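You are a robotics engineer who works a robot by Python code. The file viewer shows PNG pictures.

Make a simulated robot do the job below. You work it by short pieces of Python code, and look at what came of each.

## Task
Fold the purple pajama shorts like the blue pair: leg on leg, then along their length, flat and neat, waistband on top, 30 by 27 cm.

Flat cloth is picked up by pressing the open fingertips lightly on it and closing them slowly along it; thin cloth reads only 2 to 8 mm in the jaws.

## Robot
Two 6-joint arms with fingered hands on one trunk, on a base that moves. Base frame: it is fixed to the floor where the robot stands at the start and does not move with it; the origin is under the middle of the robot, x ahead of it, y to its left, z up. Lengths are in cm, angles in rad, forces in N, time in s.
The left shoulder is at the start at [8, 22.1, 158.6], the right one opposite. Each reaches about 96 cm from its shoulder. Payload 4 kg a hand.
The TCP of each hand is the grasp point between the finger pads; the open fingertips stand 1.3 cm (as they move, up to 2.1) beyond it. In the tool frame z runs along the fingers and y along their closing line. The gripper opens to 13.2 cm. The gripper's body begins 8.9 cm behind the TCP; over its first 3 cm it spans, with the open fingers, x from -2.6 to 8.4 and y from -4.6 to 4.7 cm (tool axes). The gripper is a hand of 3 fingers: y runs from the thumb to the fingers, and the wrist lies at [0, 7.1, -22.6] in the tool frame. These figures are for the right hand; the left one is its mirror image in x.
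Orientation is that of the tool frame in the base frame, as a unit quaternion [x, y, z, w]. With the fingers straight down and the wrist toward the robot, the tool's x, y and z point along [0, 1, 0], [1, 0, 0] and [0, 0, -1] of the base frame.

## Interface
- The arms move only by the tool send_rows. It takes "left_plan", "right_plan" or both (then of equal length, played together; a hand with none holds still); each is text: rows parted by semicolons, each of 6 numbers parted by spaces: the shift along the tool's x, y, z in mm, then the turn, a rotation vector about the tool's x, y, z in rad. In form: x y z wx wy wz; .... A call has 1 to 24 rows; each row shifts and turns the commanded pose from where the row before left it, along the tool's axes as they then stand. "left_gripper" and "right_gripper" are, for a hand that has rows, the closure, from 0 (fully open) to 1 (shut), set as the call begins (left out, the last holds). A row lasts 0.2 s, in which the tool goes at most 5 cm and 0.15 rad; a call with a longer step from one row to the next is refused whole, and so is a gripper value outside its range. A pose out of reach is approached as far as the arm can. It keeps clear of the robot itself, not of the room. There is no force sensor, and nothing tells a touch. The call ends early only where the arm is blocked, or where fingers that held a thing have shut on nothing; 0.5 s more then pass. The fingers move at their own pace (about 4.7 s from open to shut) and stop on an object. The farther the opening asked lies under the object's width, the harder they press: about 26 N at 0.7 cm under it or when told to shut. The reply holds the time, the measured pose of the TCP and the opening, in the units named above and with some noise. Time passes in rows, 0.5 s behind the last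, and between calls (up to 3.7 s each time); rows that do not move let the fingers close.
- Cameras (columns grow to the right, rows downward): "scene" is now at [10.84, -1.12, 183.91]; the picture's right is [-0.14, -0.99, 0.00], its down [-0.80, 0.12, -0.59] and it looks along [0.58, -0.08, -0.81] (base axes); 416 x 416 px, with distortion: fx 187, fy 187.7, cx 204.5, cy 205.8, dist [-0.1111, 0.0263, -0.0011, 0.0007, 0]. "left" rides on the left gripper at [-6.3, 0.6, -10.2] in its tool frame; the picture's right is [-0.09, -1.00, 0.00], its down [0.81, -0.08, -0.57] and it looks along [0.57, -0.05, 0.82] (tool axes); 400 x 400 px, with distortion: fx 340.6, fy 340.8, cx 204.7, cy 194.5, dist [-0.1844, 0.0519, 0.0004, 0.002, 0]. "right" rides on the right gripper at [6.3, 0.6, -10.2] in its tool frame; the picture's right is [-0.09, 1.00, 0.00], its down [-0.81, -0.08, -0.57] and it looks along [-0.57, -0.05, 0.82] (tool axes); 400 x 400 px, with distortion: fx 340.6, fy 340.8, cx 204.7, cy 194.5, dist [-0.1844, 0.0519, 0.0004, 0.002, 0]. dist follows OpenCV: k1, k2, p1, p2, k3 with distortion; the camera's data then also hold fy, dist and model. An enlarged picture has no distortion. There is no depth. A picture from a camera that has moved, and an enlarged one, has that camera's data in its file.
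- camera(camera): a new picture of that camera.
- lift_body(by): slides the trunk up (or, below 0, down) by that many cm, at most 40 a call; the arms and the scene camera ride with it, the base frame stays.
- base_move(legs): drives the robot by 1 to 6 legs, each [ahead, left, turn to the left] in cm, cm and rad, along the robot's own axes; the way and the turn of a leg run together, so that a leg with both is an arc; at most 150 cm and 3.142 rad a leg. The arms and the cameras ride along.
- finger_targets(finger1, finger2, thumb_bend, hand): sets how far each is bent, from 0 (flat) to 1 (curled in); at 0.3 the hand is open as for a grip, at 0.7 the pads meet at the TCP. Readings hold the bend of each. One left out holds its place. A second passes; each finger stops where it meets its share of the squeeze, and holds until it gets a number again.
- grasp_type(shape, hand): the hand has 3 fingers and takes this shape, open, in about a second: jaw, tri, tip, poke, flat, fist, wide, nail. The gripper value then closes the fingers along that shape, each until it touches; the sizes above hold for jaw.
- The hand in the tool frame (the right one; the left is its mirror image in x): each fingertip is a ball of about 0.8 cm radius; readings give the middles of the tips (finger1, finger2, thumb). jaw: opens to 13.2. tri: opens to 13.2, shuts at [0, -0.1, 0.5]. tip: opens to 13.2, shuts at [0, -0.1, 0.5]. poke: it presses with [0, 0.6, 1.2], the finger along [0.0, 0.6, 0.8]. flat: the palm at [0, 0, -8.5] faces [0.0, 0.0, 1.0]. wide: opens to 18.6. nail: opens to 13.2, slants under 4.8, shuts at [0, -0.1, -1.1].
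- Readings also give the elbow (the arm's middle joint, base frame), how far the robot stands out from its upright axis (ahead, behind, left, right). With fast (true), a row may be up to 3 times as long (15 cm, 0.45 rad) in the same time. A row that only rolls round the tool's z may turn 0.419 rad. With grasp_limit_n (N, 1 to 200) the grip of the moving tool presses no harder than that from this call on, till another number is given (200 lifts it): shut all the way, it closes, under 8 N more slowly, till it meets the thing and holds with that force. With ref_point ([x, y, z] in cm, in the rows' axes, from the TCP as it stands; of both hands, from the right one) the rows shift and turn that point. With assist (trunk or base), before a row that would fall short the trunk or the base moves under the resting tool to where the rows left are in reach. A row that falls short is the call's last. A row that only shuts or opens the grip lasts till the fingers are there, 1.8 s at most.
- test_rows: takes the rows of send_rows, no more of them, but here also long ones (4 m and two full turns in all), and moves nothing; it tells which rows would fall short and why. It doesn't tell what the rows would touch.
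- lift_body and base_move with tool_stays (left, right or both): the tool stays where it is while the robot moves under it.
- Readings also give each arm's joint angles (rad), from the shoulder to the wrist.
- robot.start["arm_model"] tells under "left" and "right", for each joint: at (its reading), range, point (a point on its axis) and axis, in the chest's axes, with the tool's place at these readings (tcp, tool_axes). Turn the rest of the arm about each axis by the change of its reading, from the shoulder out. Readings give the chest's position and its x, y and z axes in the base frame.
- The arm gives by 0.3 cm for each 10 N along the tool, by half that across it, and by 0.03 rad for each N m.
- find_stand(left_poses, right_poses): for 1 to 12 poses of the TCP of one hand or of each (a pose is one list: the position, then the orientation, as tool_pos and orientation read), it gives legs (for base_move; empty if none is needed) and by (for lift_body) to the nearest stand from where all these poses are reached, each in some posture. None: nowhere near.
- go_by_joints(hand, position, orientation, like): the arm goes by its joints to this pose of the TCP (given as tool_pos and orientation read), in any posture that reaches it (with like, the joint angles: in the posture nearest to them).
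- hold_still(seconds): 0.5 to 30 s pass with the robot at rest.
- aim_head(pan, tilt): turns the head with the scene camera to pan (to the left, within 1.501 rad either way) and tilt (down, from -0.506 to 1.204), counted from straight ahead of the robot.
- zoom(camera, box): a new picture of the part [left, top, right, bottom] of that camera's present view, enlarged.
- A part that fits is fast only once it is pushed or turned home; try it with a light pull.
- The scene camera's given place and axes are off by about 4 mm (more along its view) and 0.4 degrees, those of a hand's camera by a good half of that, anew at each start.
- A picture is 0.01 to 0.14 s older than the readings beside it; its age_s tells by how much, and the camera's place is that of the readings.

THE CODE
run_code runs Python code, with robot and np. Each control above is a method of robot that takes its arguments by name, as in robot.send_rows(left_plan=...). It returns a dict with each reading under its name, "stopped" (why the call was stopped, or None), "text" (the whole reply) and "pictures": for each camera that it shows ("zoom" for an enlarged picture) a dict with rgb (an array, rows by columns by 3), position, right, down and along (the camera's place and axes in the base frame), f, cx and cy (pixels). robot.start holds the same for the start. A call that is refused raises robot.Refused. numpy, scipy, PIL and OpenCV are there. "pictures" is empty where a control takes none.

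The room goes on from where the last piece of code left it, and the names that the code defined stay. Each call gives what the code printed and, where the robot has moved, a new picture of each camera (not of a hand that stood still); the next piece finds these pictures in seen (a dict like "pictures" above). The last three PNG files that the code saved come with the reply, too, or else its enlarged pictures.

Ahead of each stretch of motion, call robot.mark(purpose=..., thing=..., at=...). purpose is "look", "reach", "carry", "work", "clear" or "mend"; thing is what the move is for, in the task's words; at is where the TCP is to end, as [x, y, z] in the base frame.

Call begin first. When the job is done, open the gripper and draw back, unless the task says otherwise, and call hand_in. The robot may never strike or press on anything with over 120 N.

Request:
begin()

```text
The code runs in /workdir/runs/start0.
time: 0.0
left_tool_pos: [56.27, 14.45, 91.13]
left_orientation: [0.707, 0.707, 0.0, -0.001]
left_grip_width: 13.2
left_shape: jaw
left_bend: [0.3, 0.3, 0.3]
left_fingertips: [[-1.21, 7.48, 0.49], [1.13, 7.47, 0.45], [0.0, -7.48, 0.41]]
left_joint angles: [-0.138, 0.654, 0.0, 0.499, 0.091, -1.845, 0.131]
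left_elbow: [33.6, 18.5, 131.2]
right_tool_pos: [42.17, -25.21, 86.45]
right_orientation: [0.707, 0.707, 0.0, 0.0]
right_grip_width: 13.2
right_shape: jaw
right_bend: [0.3, 0.3, 0.3]
right_fingertips: [[1.24, 7.38, 0.57], [-1.19, 7.36, 0.52], [-0.05, -7.53, 0.41]]
right_joint angles: [0.075, 0.145, 0.0, 1.152, -0.052, -1.991, -0.08]
right_elbow: [17.1, -22.8, 122.1]
trunk travel left (down, up): [-83.9, 0.1]
robot x, y, heading: [-0.06, 0.02, -0.001]
stands out: [69.0, 29.0, 30.0, 30.0]
chest position: [0.44, -0.05, 158.6]
chest axes: [[1.0, 0.0, -0.0028], [0.0, 1.0, 0.0003], [0.0028, -0.0003, 1.0]]
head pan, tilt: [-0.145, 0.939]
at 0 s; pictures: scene, right, left
```

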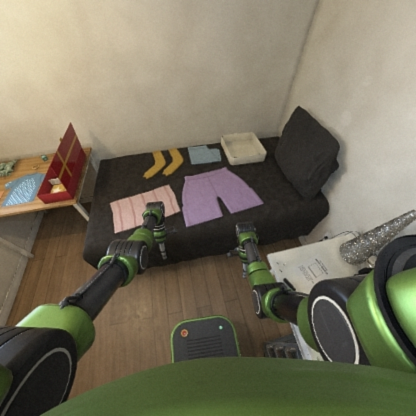

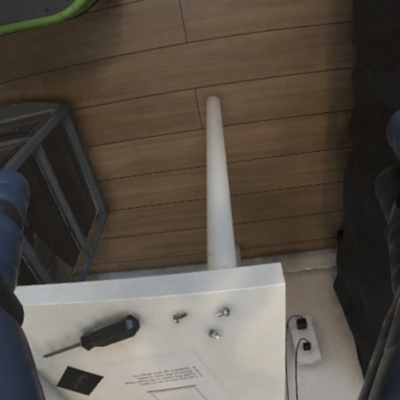

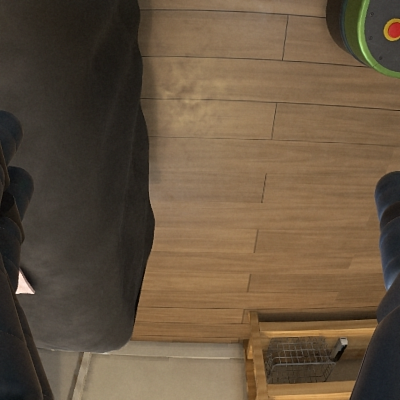

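```python
from PIL import Image
import json
print(robot.start.keys())
print(robot.start['arm_model'])
sc=robot.start['pictures']['scene']
print({k:v for k,v in sc.items() if k!='rgb'})
z=robot.zoom(camera='scene',box=[165,130,285,250])
Image.fromarray(z['pictures']['zoom']['rgb']).save('z1.png')
print({k:v for k,v in z['pictures']['zoom'].items() if k!='rgb'}, z['pictures']['zoom']['rgb'].shape)
z2=robot.zoom(camera='scene',box=[175,130,235,190])
Image.fromarray(z2['pictures']['zoom']['rgb']).save('z2.png')
z3=robot.zoom(camera='scene',box=[70,80,360,370])
Image.fromarray(z3['pictures']['zoom']['rgb']).save('z3.png')
```

```text
dict_keys(['stopped', 'text', 'time', 'left_tool_pos', 'left_orientation', 'left_grip_width', 'left_shape', 'left_bend', 'left_fingertips', 'left_joint angles', 'left_elbow', 'right_tool_pos', 'right_orientation', 'right_grip_width', 'right_shape', 'right_bend', 'right_fingertips', 'right_joint angles', 'right_elbow', 'trunk travel left (down, up)', 'robot x, y, heading', 'stands out', 'chest position', 'chest axes', 'head pan, tilt', 'pictures', 'arm_model'])
{'left': {'at': [-0.13788, 0.6552, 0.0, 0.49847, 0.09076, -1.84499, 0.13107], 'range': [[-1.8675, 1.8675], [-1.15192, 2.16421], [0.0, 0.0], [0.03491, 2.56563], [-2.86234, 2.86234], [-2.00713, 2.00713], [-3.00197, 3.00197]], 'point': [[7.53, 22.13, 10.39], [7.56, 22.13, 0.03], [14.37, 21.18, -8.87], [33.25, 18.57, -27.32], [41.66, 17.4, -35.2], [62.74, 14.48, -44.57], [58.27, 14.48, -49.95]], 'axis': [[-0.0028, 0.0003, 1.0], [-0.1374, -0.9905, -0.0001], [0.0, 0.0, 0.0], [-0.1374, -0.9905, -0.0001], [-0.9067, 0.1257, 0.4026], [-0.1007, -0.9915, 0.0829], [0.6398, -0.0007, 0.7685]], 'slides': [False, False, False, False, False, False, False], 'tcp': [55.76, 14.5, -67.15], 'tool_axes': [[0.0002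, 1.0, 0.0008], [1.0, -0.0002, 0.0039], [0.0039, 0.0008, -1.0]]}, 'right': {'at': [0.07575, 0.14469, 0.0, 1.15244, -0.05271, -1.99107, -0.07959], 'range': [[-1.8675, 1.8675], [-1.15192, 2.16421], [0.0, 0.0], [0.03491, 2.56563], [-2.86234, 2.86234], [-2.00713, 2.00713], [-3.00197, 3.00197]], 'point': [[7.53, -22.03, 10.4], [7.56, -22.04, 0.04], [9.21, -22.16, -11.09], [16.8, -22.74, -36.49], [26.3, -23.46, -43.08], [48.65, -25.16, -49.3], [44.17, -25.16, -54.68]], 'axis': [[0.0028, -0.0003, -1.0], [-0.0757, -0.9971, 0.0001], [0.0, 0.0, 0.0], [-0.0757, -0.9971, 0.0001], [0.9608, -0.0729, -0.2675], [-0.0615, -0.9968, 0.0508], [-0.6389, 0.0002, -0.7693]], 'slides': [False, False, False, False, False, False, False], 'tcp': [41.69, -25.16, -71.9], 'tool_axes': [[0.0003, 1.0, 0.0], [1.0, -0.0003, 0.0051], [0.0051, 0.0, -1.0]]}}
{'position': array([ 10.84,  -1.12, 183.91]), 'right': array([-1.440e-01, -9.896e-01,  1.000e-04]), 'down': array([-0.7997,  0.1163, -0.5891]), 'along': array([ 0.5829, -0.0849, -0.8081]), 'f': 187.0, 'cx': 204.5, 'cy': 205.8, 'fy': 187.7, 'dist': array([-0.1111,  0.0263, -0.0011,  0.0007,  0.    ]), 'model': 'radial', 'age_s': 0.018}
{'position': array([ 10.84,  -1.12, 183.91]), 'right': array([-1.440e-01, -9.896e-01,  1.000e-04]), 'down': array([-0.7997,  0.1163, -0.5891]), 'along': array([ 0.5829, -0.0849, -0.8081]), 'f': 627.7, 'cx': 135.7, 'cy': 263.2, 'age_s': 0.018} (416, 416, 3)
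at 0 s; pictures: z1.png, z2.png, z3.png
```

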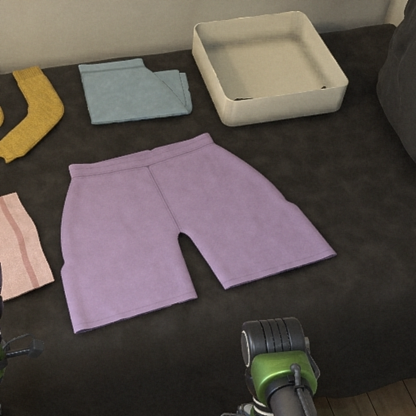

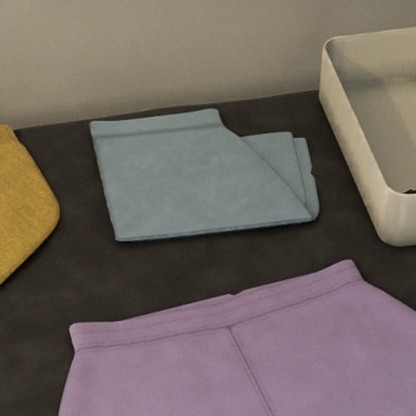

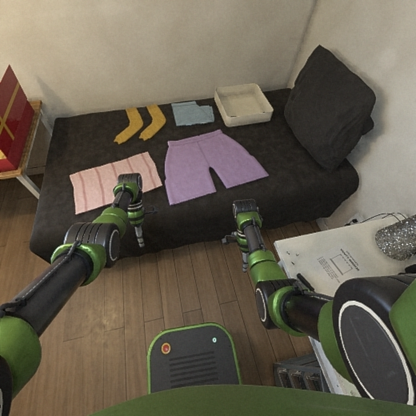

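```python
import cv2
from scipy.spatial.transform import Rotation as Rot
def Kd(p):
    K=np.array([[p['f'],0,p['cx']],[0,p.get('fy',p['f']),p['cy']],[0,0,1.]])
    d=np.array(p['dist'],float) if p.get('dist') is not None else np.zeros(5)
    return K,d
def Rc(p): return np.array([p['right'],p['down'],p['along']],float)
def ray(p,uv):
    K,d=Kd(p)
    n=cv2.undistortPointsIter(np.array([[uv]],float),K,d,None,None,(3,100,1e-9))[0,0]
    v=Rc(p).T@np.array([n[0],n[1],1.]); return np.array(p['position'],float),v/np.linalg.norm(v)
def onz(p,uv,z):
    o,v=ray(p,uv); return o+v*(z-o[2])/v[2]
def proj(p,P):
    K,d=Kd(p); P=np.atleast_2d(np.array(P,float))
    c=(P-np.array(p['position']))@Rc(p).T
    return cv2.projectPoints(c.reshape(-1,1,3),np.zeros(3),np.zeros(3),K,d)[0].reshape(-1,2)
def tri(obs):
    A=np.zeros((3,3));b=np.zeros(3);rs=[]
    for p,uv in obs:
        o,v=ray(p,uv);M=np.eye(3)-np.outer(v,v);A+=M;b+=M@o;rs.append((o,M))
    X=np.linalg.solve(A,b); return X,[round(float(np.linalg.norm(M@(X-o))),2) for o,M in rs]
def save(p,name,s=2,gain=1.0):
    im=np.clip(p['rgb'].astype(float)*gain,0,255).astype(np.uint8)
    Image.fromarray(im).resize((int(im.shape[1]*s),int(im.shape[0]*s)),Image.LANCZOS).save(name)
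def zoom(cam,box): return robot.zoom(camera=cam,box=[int(b) for b in box])['pictures']['zoom']
Z1=z['pictures']['zoom'];Z2=z2['pictures']['zoom'];Z3=z3['pictures']['zoom']
S0=robot.start['pictures']
za=zoom('scene',[85,175,165,255]); save(za,'a.png',2,1.3)
zb=zoom('left',[0,220,140,360]); save(zb,'b.png',2,1.3)
save(Z1,'c.png',2.4)
for h in (40,45,50,55):
    print(h,[onz(Z1,uv,h).round(1).tolist() for uv in [(69,166),(209,133),(74,333),(197,297),(225,289),(336,254),(181,232)]])
```

```text
40 [[155.8, -0.7, 40.0], [164.4, -48.2, 40.0], [94.5, 3.0, 40.0], [100.9, -31.2, 40.0], [102.4, -39.3, 40.0], [109.6, -73.6, 40.0], [124.0, -31.1, 40.0]]
45 [[150.7, -0.7, 45.0], [159.1, -46.6, 45.0], [91.6, 2.9, 45.0], [97.8, -30.1, 45.0], [99.2, -38.0, 45.0], [106.2, -71.0, 45.0], [120.0, -30.0, 45.0]]
50 [[145.7, -0.7, 50.0], [153.7, -45.0, 50.0], [88.7, 2.8, 50.0], [94.7, -29.1, 50.0], [96.0, -36.7, 50.0], [102.7, -68.5, 50.0], [116.1, -29.0, 50.0]]
55 [[140.7, -0.7, 55.0], [148.4, -43.3, 55.0], [85.8, 2.6, 55.0], [91.5, -28.0, 55.0], [92.9, -35.3, 55.0], [99.3, -66.0, 55.0], [112.2, -28.0, 55.0]]
at 0 s; pictures: a.png, b.png, c.png
```

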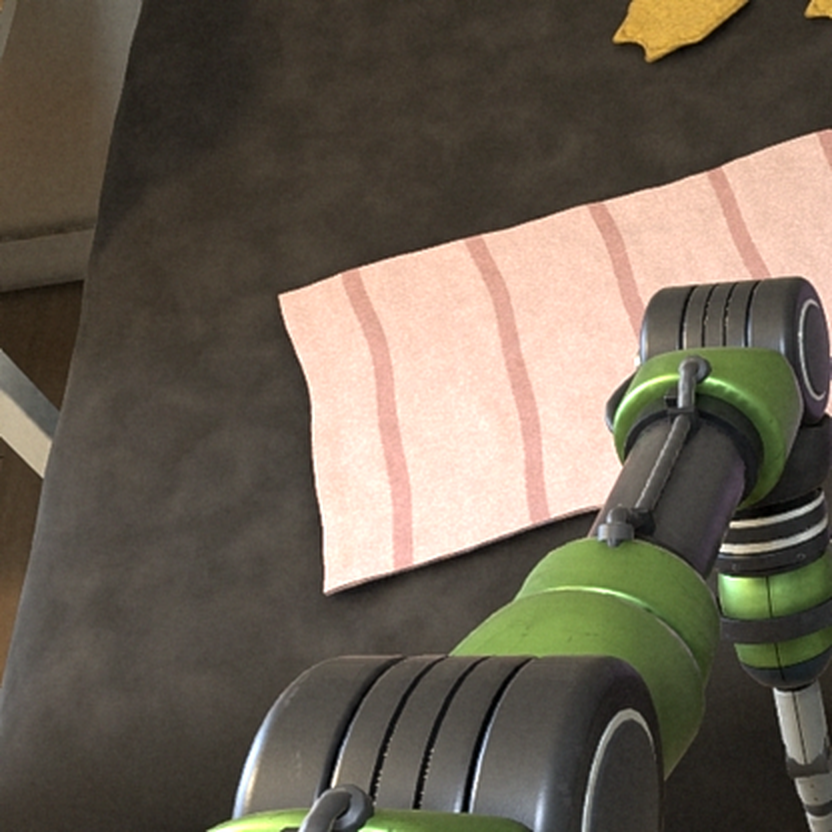

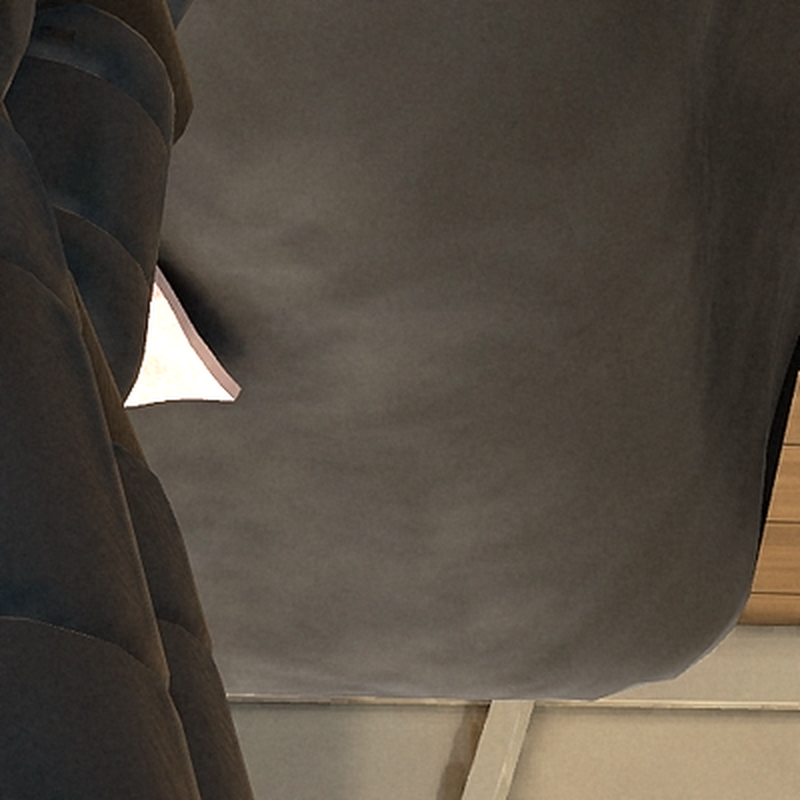

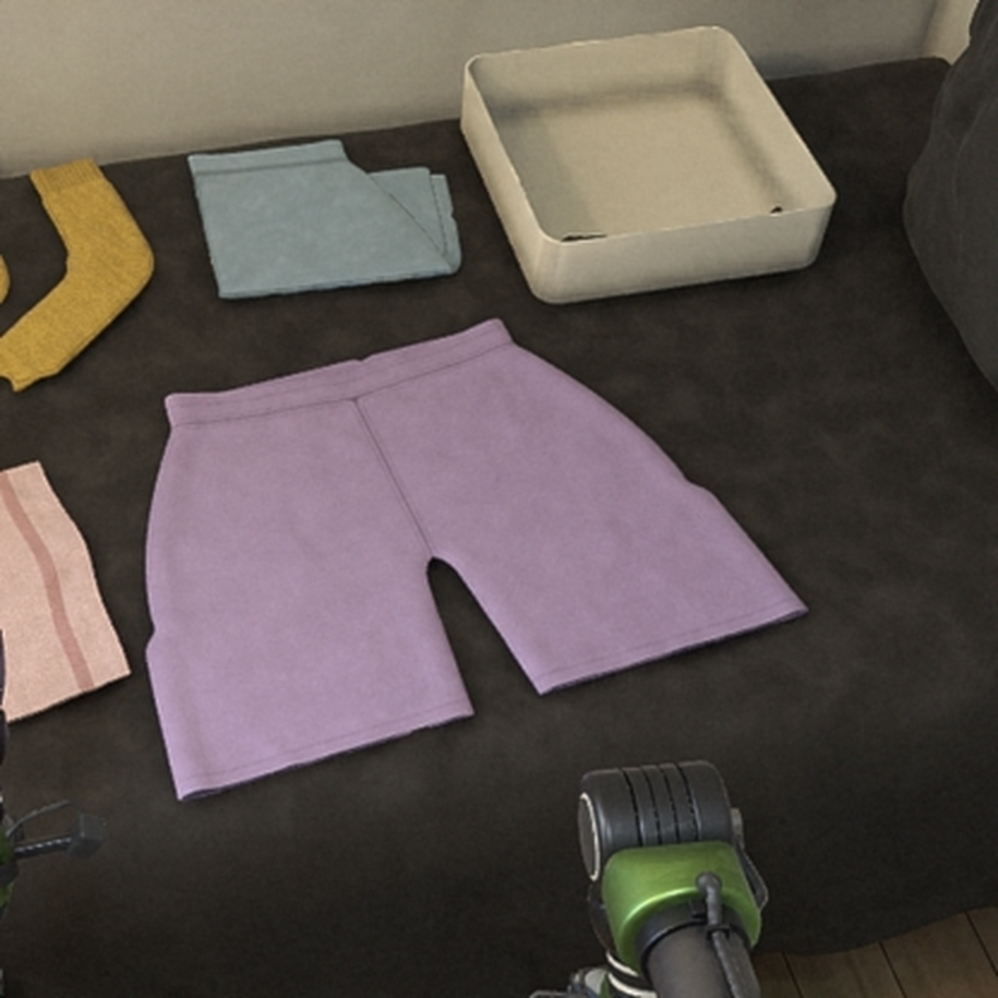

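```python
print(zb['rgb'].shape)
X,e=tri([(za,(325/2,594/2)),(zb,(237/2,401/2))]);print(X,e)
H=X[2]
def topview(p,z,xr,yr,s=5):
    xs=np.arange(xr[1],xr[0],-1/s);ys=np.arange(yr[1],yr[0],-1/s)
    XX,YY=np.meshgrid(xs,ys,indexing='ij')
    P=np.stack([XX,YY,np.full_like(XX,z)],-1).reshape(-1,3)
    uv=proj(p,P).reshape(len(xs),len(ys),2).astype(np.float32)
    return cv2.remap(p['rgb'],uv[...,0],uv[...,1],cv2.INTER_CUBIC)
def grid(im,xr,yr,s,step=10,col=(255,255,0)):
    im=im.copy();ov=im.copy()
    for x in np.arange(np.ceil(xr[0]/step)*step,xr[1],step):
        r=int(round((xr[1]-x)*s));cv2.line(ov,(0,r),(im.shape[1],r),col,1)
    for y in np.arange(np.ceil(yr[0]/step)*step,yr[1],step):
        c=int(round((yr[1]-y)*s));cv2.line(ov,(c,0),(c,im.shape[0]),col,1)
    im=cv2.addWeighted(im,0.7,ov,0.3,0)
    for x in np.arange(np.ceil(xr[0]/step)*step,xr[1],step):
        r=int(round((xr[1]-x)*s));cv2.putText(im,str(int(x)),(2,r-2),0,0.4,col,1)
    for y in np.arange(np.ceil(yr[0]/step)*step,yr[1],step):
        c=int(round((yr[1]-y)*s));cv2.putText(im,str(int(y)),(c+2,12),0,0.4,col,1)
    return im
xr,yr=(40,190),(-130,90)
Image.fromarray(grid(topview(Z3,H,xr,yr,4.5),xr,yr,4.5)).save('a.png')
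xr,yr=(-20,130),(-130,90)
Image.fromarray(grid(topview(S0['scene'],0,xr,yr,4.5),xr,yr,4.5)).save('b.png')
zc=zoom('scene',[220,200,400,380]);save(zc,'c.png',2,1.2)
```

```text
(400, 400, 3)
[79.90517945 53.34127003 68.21802757] [0.4, 0.4]
at 0 s; pictures: a.png, b.png, c.png
```

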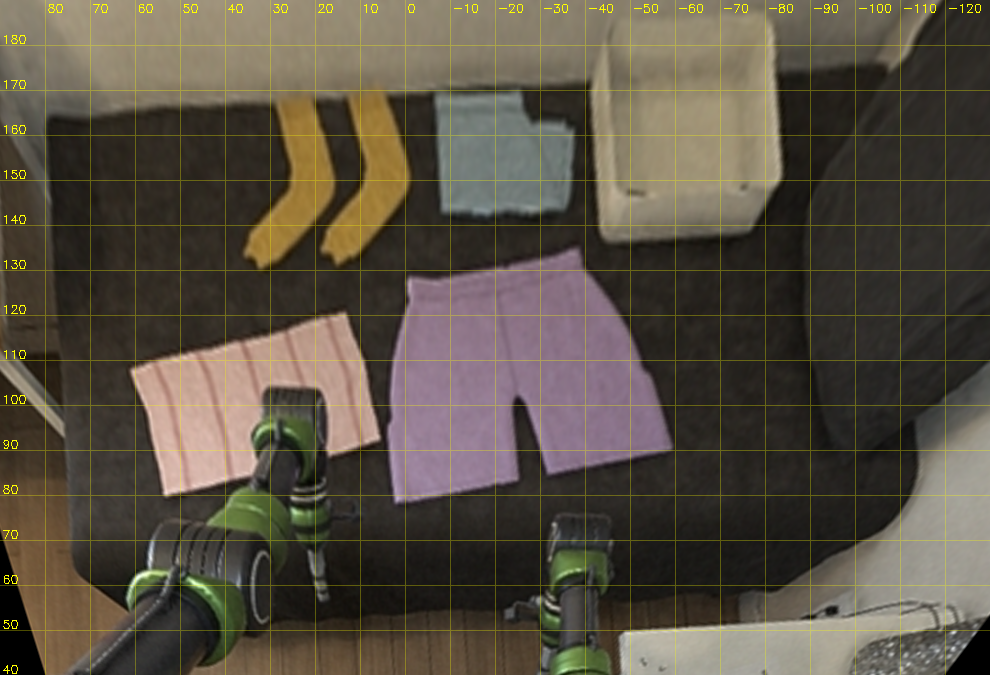

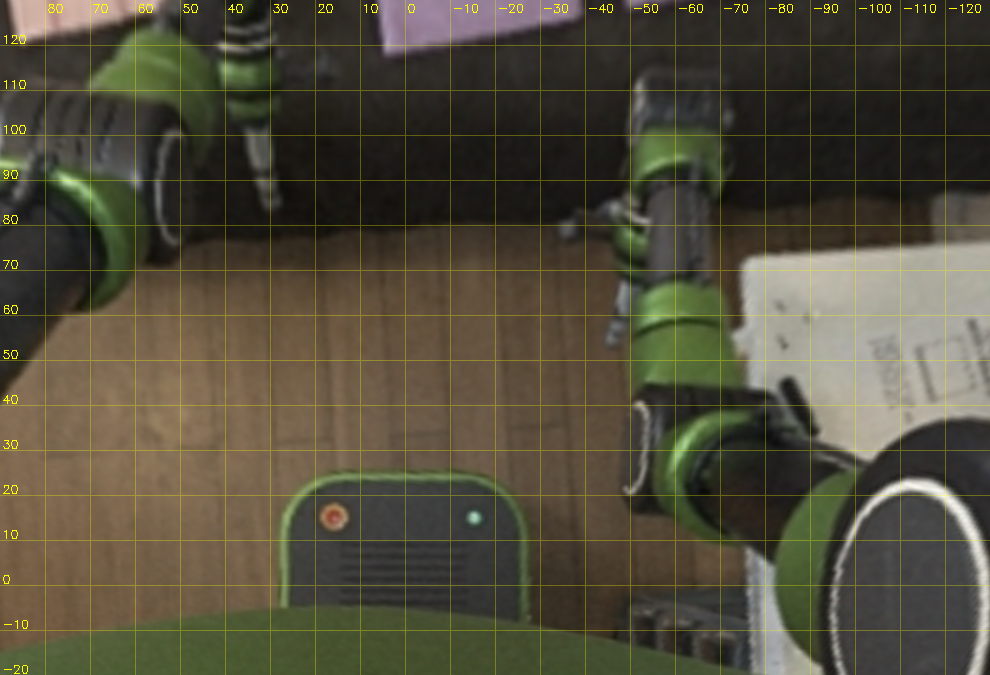

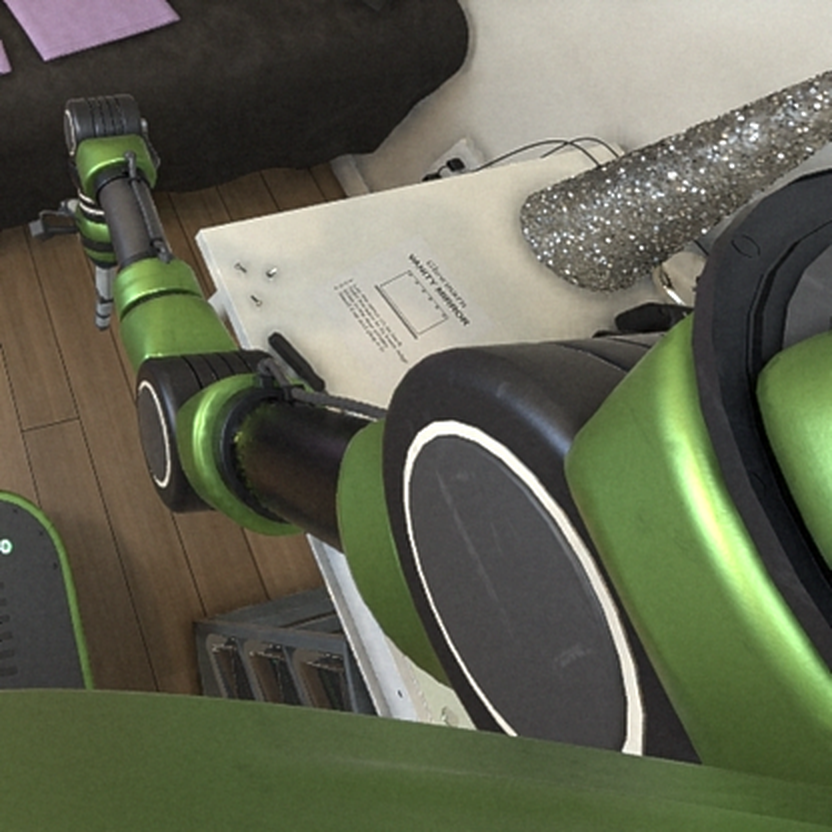

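```python
L0=S0['left'];R0=S0['right'];C0=S0['scene']
print(L0['position'],R0['position'])
for uv in [(140,10),(142,80),(148,150),(154,215),(145,280),(133,335)]:
    print('L',[onz(L0,uv,h).round(1).tolist() for h in (0,20,40)])
for uv in [(354,10),(353,100),(346,180),(338,240),(335,290)]:
    print('R',[onz(R0,uv,h).round(1).tolist() for h in (0,20,40)])
for uv in [(110,256),(160,249),(200,242),(235,238),(290,226)]:
    print('S',[onz(Z3,uv,h).round(1).tolist() for h in (0,20,40)])
print('table corner',tri([(zc,(199/2,230/2)),(R0,(281,263))]))
print('screw',tri([(zc,(271/2,272/2)),(R0,(214,335))]))
print('table leg foot',onz(R0,(213,97),0))
print('crate',tri([(zc,(193/2,622/2)),(R0,(66,103))]))
print('base L', [onz(L0,(345,40),h).round(1) for h in (10,20,30)])
print('estop',tri([(L0,(394,30)),(C0,(184,333))]))
save(L0,'a.png',2,1.4);save(R0,'b.png',2,1.5)
zd=zoom('scene',[150,290,270,410]);save(zd,'c.png',2,1.3)
```

```text
[ 56.9    8.03 101.33] [ 42.84 -18.88  96.64]
L [[73.6, 18.9, 0.0], [70.3, 16.7, 20.0], [67.0, 14.6, 40.0]]
L [[72.7, 39.0, 0.0], [69.6, 32.9, 20.0], [66.5, 26.8, 40.0]]
L [[70.6, 62.8, 0.0], [67.9, 52.0, 20.0], [65.2, 41.2, 40.0]]
L [[68.4, 90.6, 0.0], [66.1, 74.3, 20.0], [63.8, 58.0, 40.0]]
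L [[72.5, 128.9, 0.0], [69.4, 105.0, 20.0], [66.3, 81.2, 40.0]]
L [[80.2, 176.1, 0.0], [75.6, 142.9, 20.0], [71.0, 109.7, 40.0]]
R [[81.7, -29.8, 0.0], [73.7, -27.6, 20.0], [65.6, -25.3, 40.0]]
R [[84.1, -55.7, 0.0], [75.6, -48.1, 20.0], [67.0, -40.5, 40.0]]
R [[85.6, -84.7, 0.0], [76.8, -71.0, 20.0], [67.9, -57.4, 40.0]]
R [[86.7, -112.9, 0.0], [77.6, -93.5, 20.0], [68.5, -74.0, 40.0]]
R [[90.2, -144.3, 0.0], [80.4, -118.3, 20.0], [70.6, -92.4, 40.0]]
S [[79.2, 53.8, 0.0], [71.8, 47.9, 20.0], [64.3, 41.9, 40.0]]
S [[79.1, 15.1, 0.0], [71.7, 13.4, 20.0], [64.3, 11.6, 40.0]]
S [[80.2, -17.0, 0.0], [72.7, -15.3, 20.0], [65.2, -13.5, 40.0]]
S [[79.5, -45.6, -0.0], [72.0, -40.8, 20.0], [64.5, -36.0, 40.0]]
S [[83.1, -93.8, 0.0], [75.2, -83.7, 20.0], [67.4, -73.6, 40.0]]
table corner (array([ 48.88129243, -48.01608861,  69.71161189]), [0.05, 0.05])
screw (array([ 40.2265347 , -54.50043655,  74.21354493]), [0.37, 0.37])
table leg foot [ 41.96970264 -51.89182456   0.        ]
crate (array([ -2.1641113 , -48.47507806,   0.77980087]), [0.04, 0.04])
base L [array([18.6, 19.5, 10. ]), array([22.8, 18.2, 20. ]), array([27., 17., 30.])]
estop (array([14.3118593 , 13.54809683, 25.14874654]), [0.04, 0.04])
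at 0 s; pictures: a.png, b.png, c.png
```

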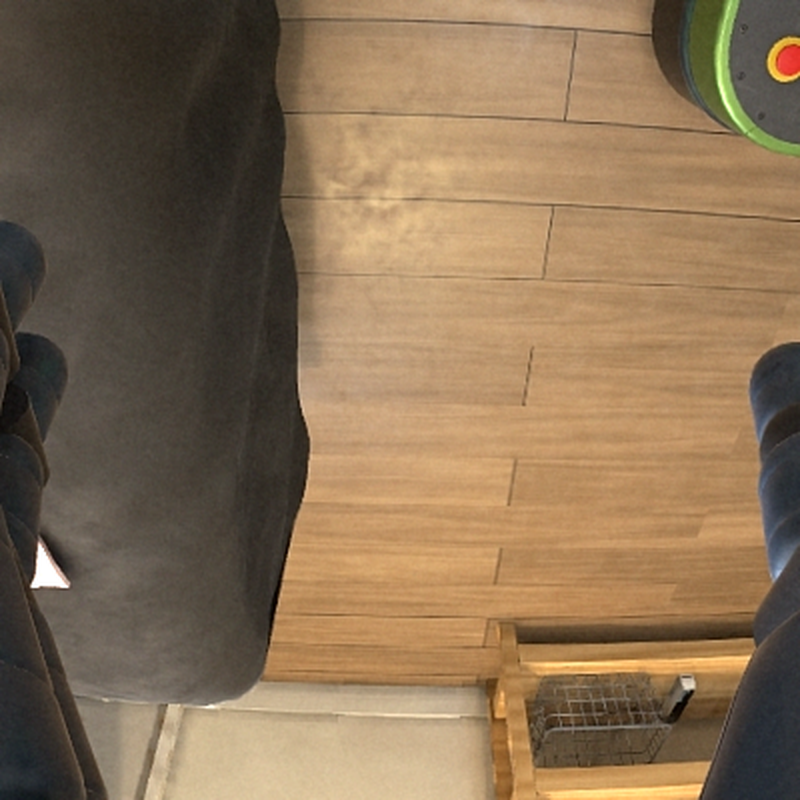

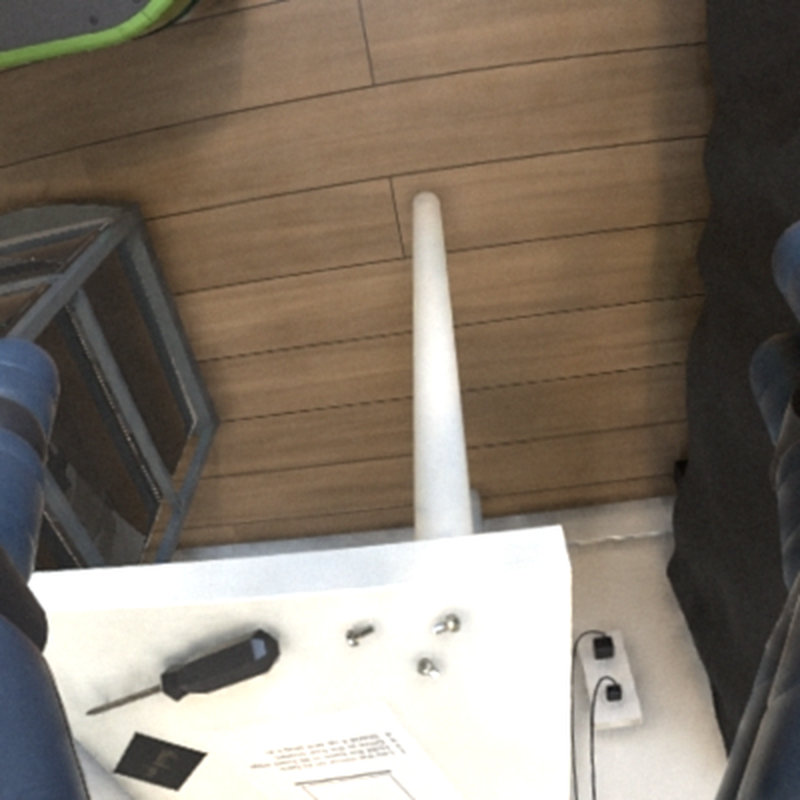

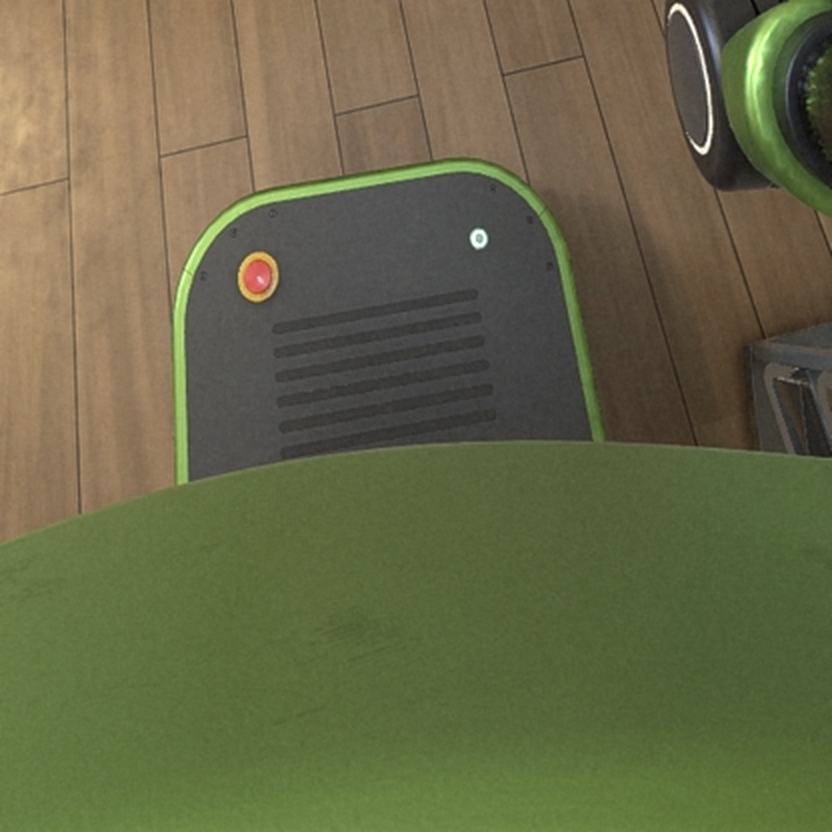

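```python
from scipy.optimize import least_squares
AM=robot.start['arm_model']
JI=[0,1,3,4,5,6]
def fk(h,q):
    m=AM[h];T=np.eye(4);pts=[]
    for i in range(7):
        p=np.array(m['point'][i]);pts.append((T@np.r_[p,1])[:3])
        if i==2: continue
        a=np.array(m['axis'][i]);a=a/np.linalg.norm(a)
        R=Rot.from_rotvec(a*(q[i]-m['at'][i])).as_matrix()
        M=np.eye(4);M[:3,:3]=R;M[:3,3]=p-R@p;T=T@M
    return (T@np.r_[m['tcp'],1])[:3],T[:3,:3]@np.array(m['tool_axes']).T,np.array(pts)
def Rz(a): return Rot.from_euler('z',a).as_matrix()
def chest(st): # st=(x,y,heading,chest z)
    R=Rz(st[2]);return np.array([st[0],st[1],st[3]])+R@np.array([0.5,0,0]),R
def ik(h,P,R,st,q0=None):
    c,Rb=chest(st);Pl=Rb.T@(np.array(P)-c);Rl=Rb.T@R
    rg=np.array(AM[h]['range'])[JI]
    q0=np.array(AM[h]['at'] if q0 is None else q0,float)
    def full(x): q=np.zeros(7);q[JI]=x;return q
    def f(x):
        p,r,_=fk(h,full(x));return np.r_[p-Pl,20*Rot.from_matrix(r@Rl.T).as_rotvec()]
    s=least_squares(f,np.clip(q0[JI],rg[:,0]+1e-3,rg[:,1]-1e-3),bounds=(rg[:,0],rg[:,1]),xtol=1e-5,ftol=1e-5,max_nfev=60)
    q=full(s.x);pts=fk(h,q)[2]@Rb.T+c
    return q,float(np.linalg.norm(s.fun)),pts
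def ori(yaw_y,lean=(0,0)):
    # tool y points along heading yaw_y with fingers down; lean = horizontal vector (rad) toward which the fingers tip
    y=np.array([np.cos(yaw_y),np.sin(yaw_y),0]);zz=np.array([0,0,-1.]);x=np.cross(y,zz)
    R=np.c_[x,y,zz];l=np.array([lean[0],lean[1],0.])
    return Rot.from_rotvec(np.cross(zz,l)).as_matrix()@R
D=np.radians
print(ori(0).round(2))
for h in('left','right'):
    m=AM[h];P=np.array(m['point']);print(np.linalg.norm(P[3]-P[1]),np.linalg.norm(P[5]-P[3]),np.array(m['tool_axes'])@(P[5]-m['tcp']),np.array(m['tool_axes'])@np.array(m['axis'][6]))
H=68.2
for nm,uv in dict(WL=(167,396),WR=(499,319),WC=(358,360),HLo=(180,799),HLi=(473,713),HRi=(541,694),HRo=(808,610),CR=(434,557)).items():
    print(nm,onz(Z1,(np.array(uv)+.5)/2.4-.5,H).round(1))
for st in [(41,-18,0,110),(41,-18,0,118),(39,-14,-0.3,112),(37,-10,-0.6,112)]:
  for lean in (0,15,30,45):
    out=[]
    for yaw in (-81,99,189):
        R=ori(D(yaw),(D(lean)*0.99,D(lean)*0.15))
        out.append([round(ik('left',p,R,st,[-.5,1,0,.5,0,-1,s*1.5])[1],1) for p,s in[((131,-39,70),np.sign(yaw)),((125,-2,70),np.sign(yaw))]])
    print(st,lean,out)
```

```text
[[ 0.  1.  0.]
 [ 1.  0.  0.]
 [ 0.  0. -1.]]
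37.69180547546111 34.408584684639386 [-5.4000000e-04  7.0680660e+00 -2.2552794e+01] [ 4.2760000e-05  6.4279729e-01 -7.6600534e-01]
37.68698051051583 34.414749744840506 [ 2.0880000e-03  7.0752600e+00 -2.2564504e+01] [ 8.3300000e-06 -6.4282349e-01  7.6604161e-01]
WL [127.8  -0.9  68.2]
WR [134.5 -38.7  68.2]
WC [130.3 -22.   68.2]
HLo [78.2  2.1 68.2]
HLi [ 83.3 -25.2  68.2]
HRi [ 84.5 -31.9  68.2]
HRo [ 90.3 -59.5  68.2]
CR [101.9 -25.1  68.2]
(41, -18, 0, 110) 0 [[17.8, 5.2], [13.0, 3.2], [15.8, 5.5]]
(41, -18, 0, 110) 15 [[15.4, 1.9], [10.4, 0.0], [10.1, 6.2]]
(41, -18, 0, 110) 30 [[13.4, 0.0], [8.2, 0.0], [8.8, 5.7]]
(41, -18, 0, 110) 45 [[12.1, 0.0], [6.6, 0.0], [8.3, 0.0]]
(41, -18, 0, 118) 0 [[19.4, 6.8], [14.9, 4.8], [14.2, 5.1]]
(41, -18, 0, 118) 15 [[17.1, 3.6], [12.6, 1.3], [12.4, 4.9]]
(41, -18, 0, 118) 30 [[15.4, 0.9], [10.7, 0.0], [11.4, 0.0]]
(41, -18, 0, 118) 45 [[14.4, 0.0], [9.5, 0.0], [11.2, 0.0]]
(39, -14, -0.3, 112) 0 [[15.8, 3.0], [10.8, 0.8], [14.6, 6.9]]
(39, -14, -0.3, 112) 15 [[13.5, 0.0], [8.2, 0.0], [8.1, 6.6]]
(39, -14, -0.3, 112) 30 [[11.6, 0.0], [6.0, 0.0], [6.9, 6.0]]
(39, -14, -0.3, 112) 45 [[10.4, 0.0], [4.4, 0.0], [6.6, 0.0]]
(37, -10, -0.6, 112) 0 [[13.8, 1.1], [8.6, 0.0], [13.6, 6.8]]
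(37, -10, -0.6, 112) 15 [[11.4, 0.0], [5.9, 0.0], [5.8, 6.4]]
(37, -10, -0.6, 112) 30 [[9.5, 0.0], [3.5, 0.0], [4.6, 5.8]]
(37, -10, -0.6, 112) 45 [[8.3, 0.0], [1.8, 0.0], [4.3, 5.1]]
at 0 s; pictures: none, as the robot has not moved
```

```python
ze=zoom('scene',[130,215,310,295]);save(ze,'a.png',2.4,1.8);print(ze['rgb'].shape)
zr=zoom('right',[240,0,400,300]);save(zr,'b.png',2.4,2.2);print(zr['rgb'].shape)
def pose(P,R): return list(map(float,P))+list(map(float,Rot.from_matrix(R).as_quat()))
for lean in (0,25):
    R=ori(D(99),(D(lean),0));Rr=ori(D(99))
    r=robot.find_stand(left_poses=[pose((133,-38,70),R),pose((127,-2,71),R)],right_poses=[pose((92,-58,70),Rr),pose((80,1,71),Rr)])
    print(r['text'])
```

```text
(416, 416, 3)
(400, 400, 3)
legs: None
by: None
legs: None
by: None
at 0 s; pictures: scene, a.png, b.png
```

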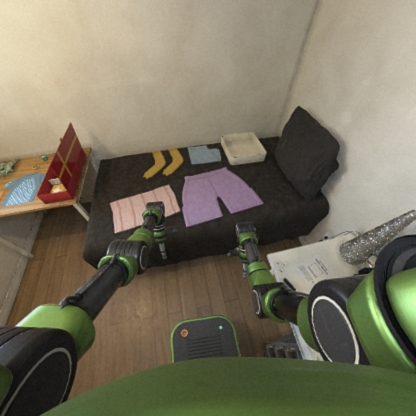

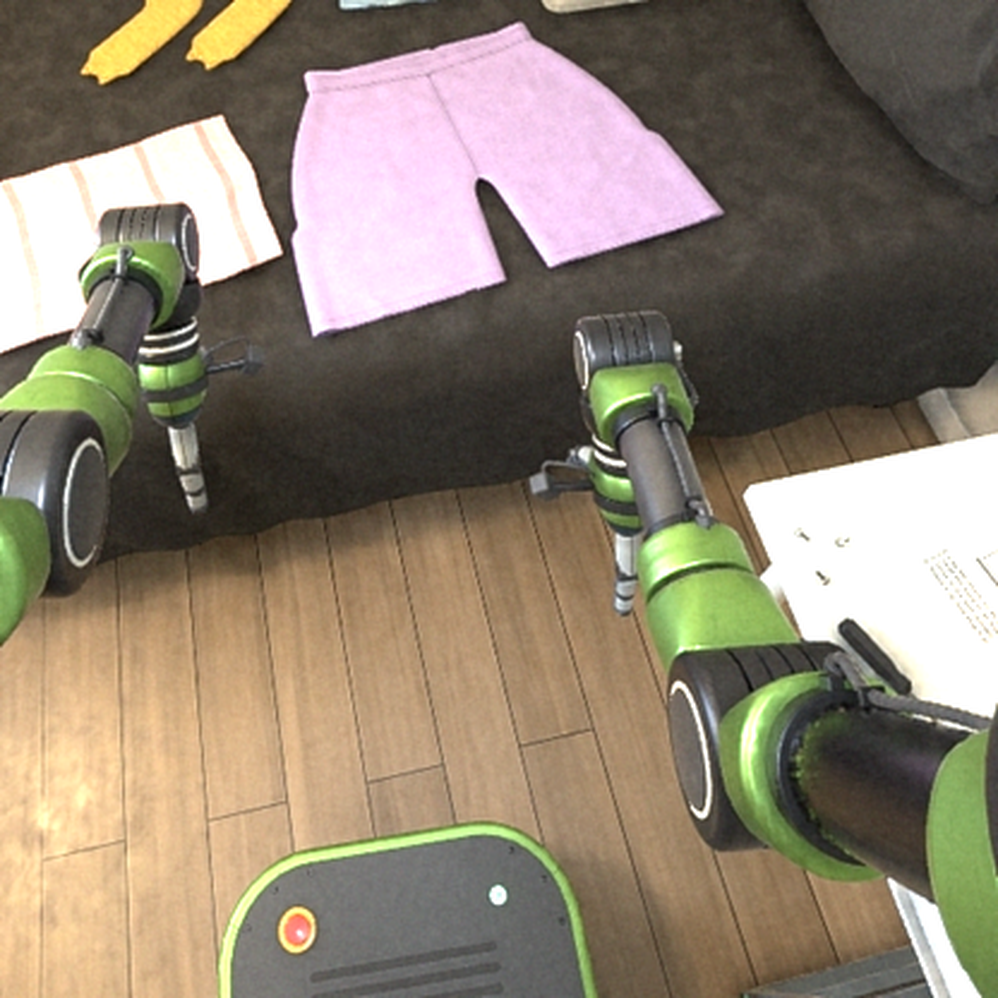

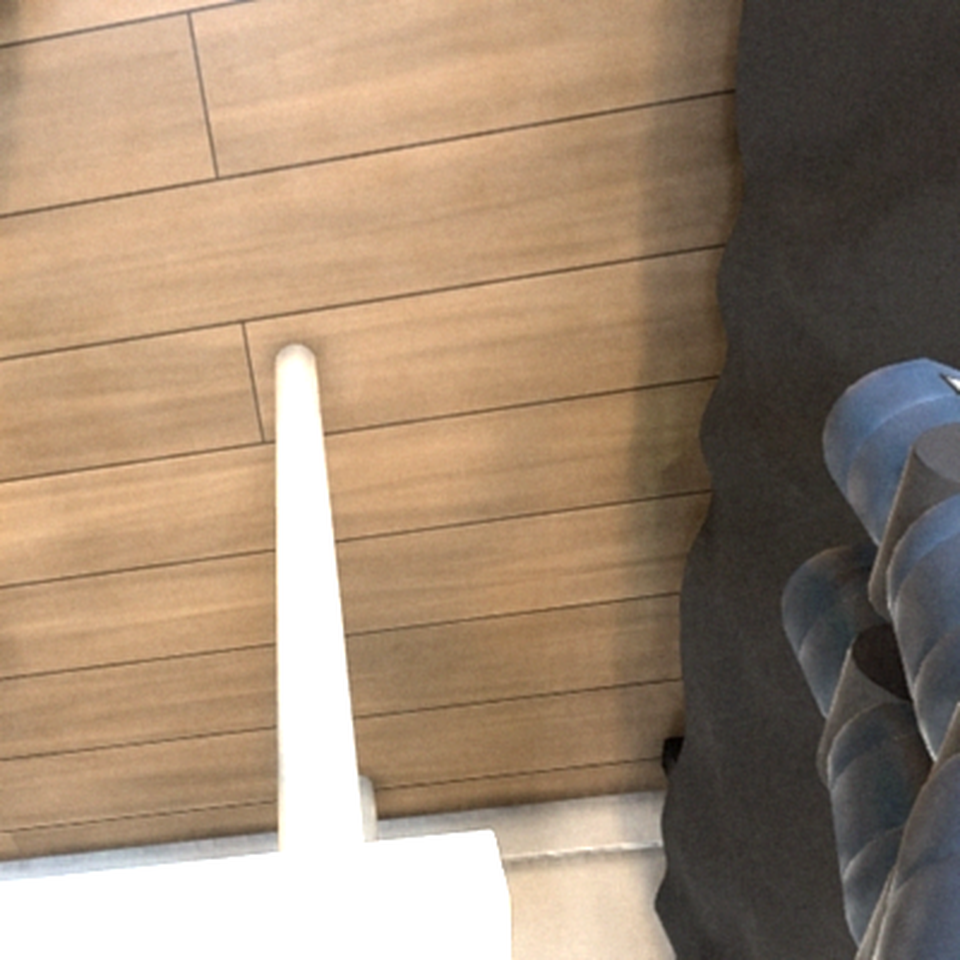

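```python
def brown(p):
    im=cv2.GaussianBlur(p['rgb'].astype(np.float32),(0,0),0.8);return im[...,0]-im[...,2],im
# scene edge
b,im=brown(ze);es=[]
for u in list(range(45,218,2))+list(range(292,380,2)):
    v0=int(230-(u-45)*0.2);col=im[v0-20:v0+20,u,0];g=np.gradient(col);k=np.argmax(g[2:-2])+2
    es.append((u,v0-20+k))
b,im=brown(zr);er=[]
for v in range(2,300,2):
    row=im[v,270:322,0];g=np.gradient(row);er.append((270+np.argmin(g),v))
b,im=brown(L0);el=[]
for v in range(2,290,2):
    row=im[v,125:165,0];g=np.gradient(row);el.append((125+np.argmax(g),v))
img=np.full((900,1000,3),255,np.uint8)
for k,h in enumerate((5,10,15,20,25,30,35,40)):
    for p,e,c in((ze,es,(255,0,0)),(zr,er,(0,150,0)),(L0,el,(0,0,255))):
        for uv in e:
            P=onz(p,uv,h);cv2.circle(img,(int(500-(P[1]+10)*6),int(60+k*105-(P[0]-(78-h*0.3))*8)),1,c,-1)
    cv2.putText(img,'z=%d x0=%.1f'%(h,78-h*0.3),(5,20+k*105),0,0.5,(0,0,0),1)
Image.fromarray(img).save('a.png')
print(onz(zr,(280,320),0))
```

```text
[  87.55245648 -113.25625936    0.        ]
at 0 s; pictures: a.png
```

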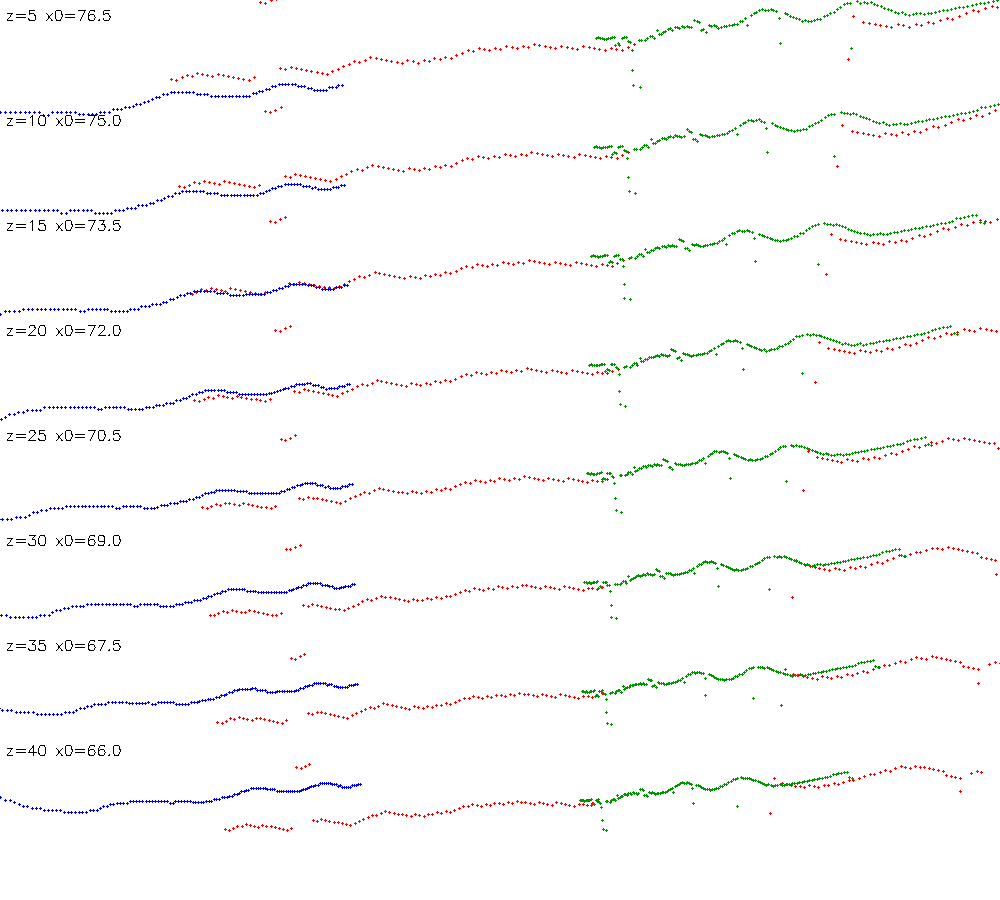

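```python
def leg(cur,tgt):
    d=Rz(-cur[2])[:2,:2]@(np.array(tgt[:2])-np.array(cur[:2]));t=tgt[2]-cur[2]
    if abs(t)>1e-4:
        V=np.array([[np.sin(t),-(1-np.cos(t))],[1-np.cos(t),np.sin(t)]])/t;d=np.linalg.solve(V,d)
    return [round(float(d[0]),2),round(float(d[1]),2),round(float(t),4)]
lg=leg(robot.start['robot x, y, heading'],(36,-15,-0.6));print(lg)
robot.mark(purpose='reach',thing='purple pajama shorts',at=[90,-35,91])
r=robot.base_move(legs=[lg]);print(r['text'])
r=robot.aim_head(pan=0.45,tilt=1.0);print(r['time'],r['head pan, tilt'])
```

```text
[39.48, -3.73, -0.599]
time: 2.8
left_tool_pos: [91.25, -34.02, 91.02]
left_orientation: [0.881, 0.473, 0.0, -0.003]
left_grip_width: 13.2
left_shape: jaw
left_bend: [0.3, 0.3, 0.3]
left_fingertips: [[-1.21, 7.48, 0.49], [1.13, 7.47, 0.45], [0.0, -7.48, 0.41]]
left_joint angles: [-0.138, 0.651, 0.0, 0.508, 0.091, -1.85, 0.133]
left_elbow: [74.5, -17.9, 131.1]
right_tool_pos: [57.5, -59.2, 86.4]
right_orientation: [0.881, 0.473, 0.0, -0.002]
right_grip_width: 13.2
right_shape: jaw
right_bend: [0.3, 0.3, 0.3]
right_fingertips: [[1.24, 7.38, 0.57], [-1.19, 7.36, 0.52], [-0.05, -7.53, 0.41]]
right_joint angles: [0.077, 0.14, 0.0, 1.161, -0.052, -1.995, -0.08]
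right_elbow: [37.8, -43.1, 122.0]
trunk travel left (down, up): [-83.9, 0.1]
robot x, y, heading: [36.04, -14.51, -0.584]
stands out: [69.0, 29.0, 30.0, 30.0]
chest position: [36.92, -15.35, 158.6]
chest axes: [[0.8328, -0.5535, -0.0053], [0.5535, 0.8329, 0.0009], [0.0039, -0.0037, 1.0]]
head pan, tilt: [-0.145, 0.937]
4.2 [0.449, 0.998]
at 4 s; pictures: scene, right, left
```

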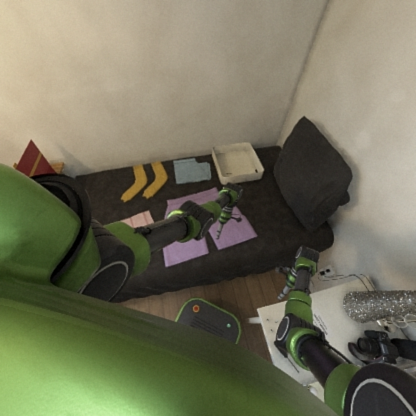

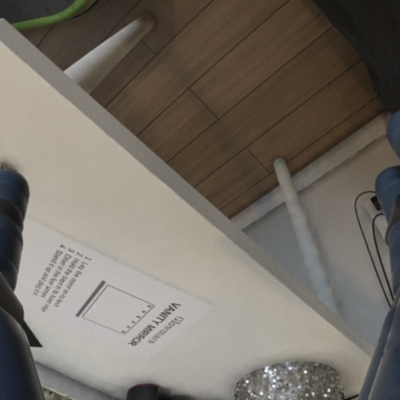

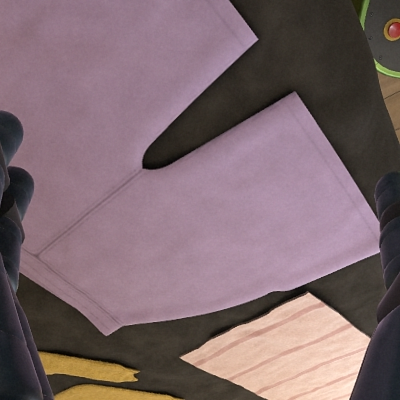

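```python
S1=dict(seen);L1=S1['left'];C1=S1['scene'];R1=S1['right']
print(C1['position'],L1['position'])
Z4=zoom('scene',[150,150,270,270]);save(Z4,'a.png',2.4,1.2)
save(L1,'b.png',2.5,1.3)
Z5=zoom('scene',[165,145,225,205]);save(Z5,'c.png',2.4,1.3)
```

```text
[ 46.19 -17.73 183.47] [ 88.25 -39.55 101.33]
at 4 s; pictures: a.png, b.png, c.png
```

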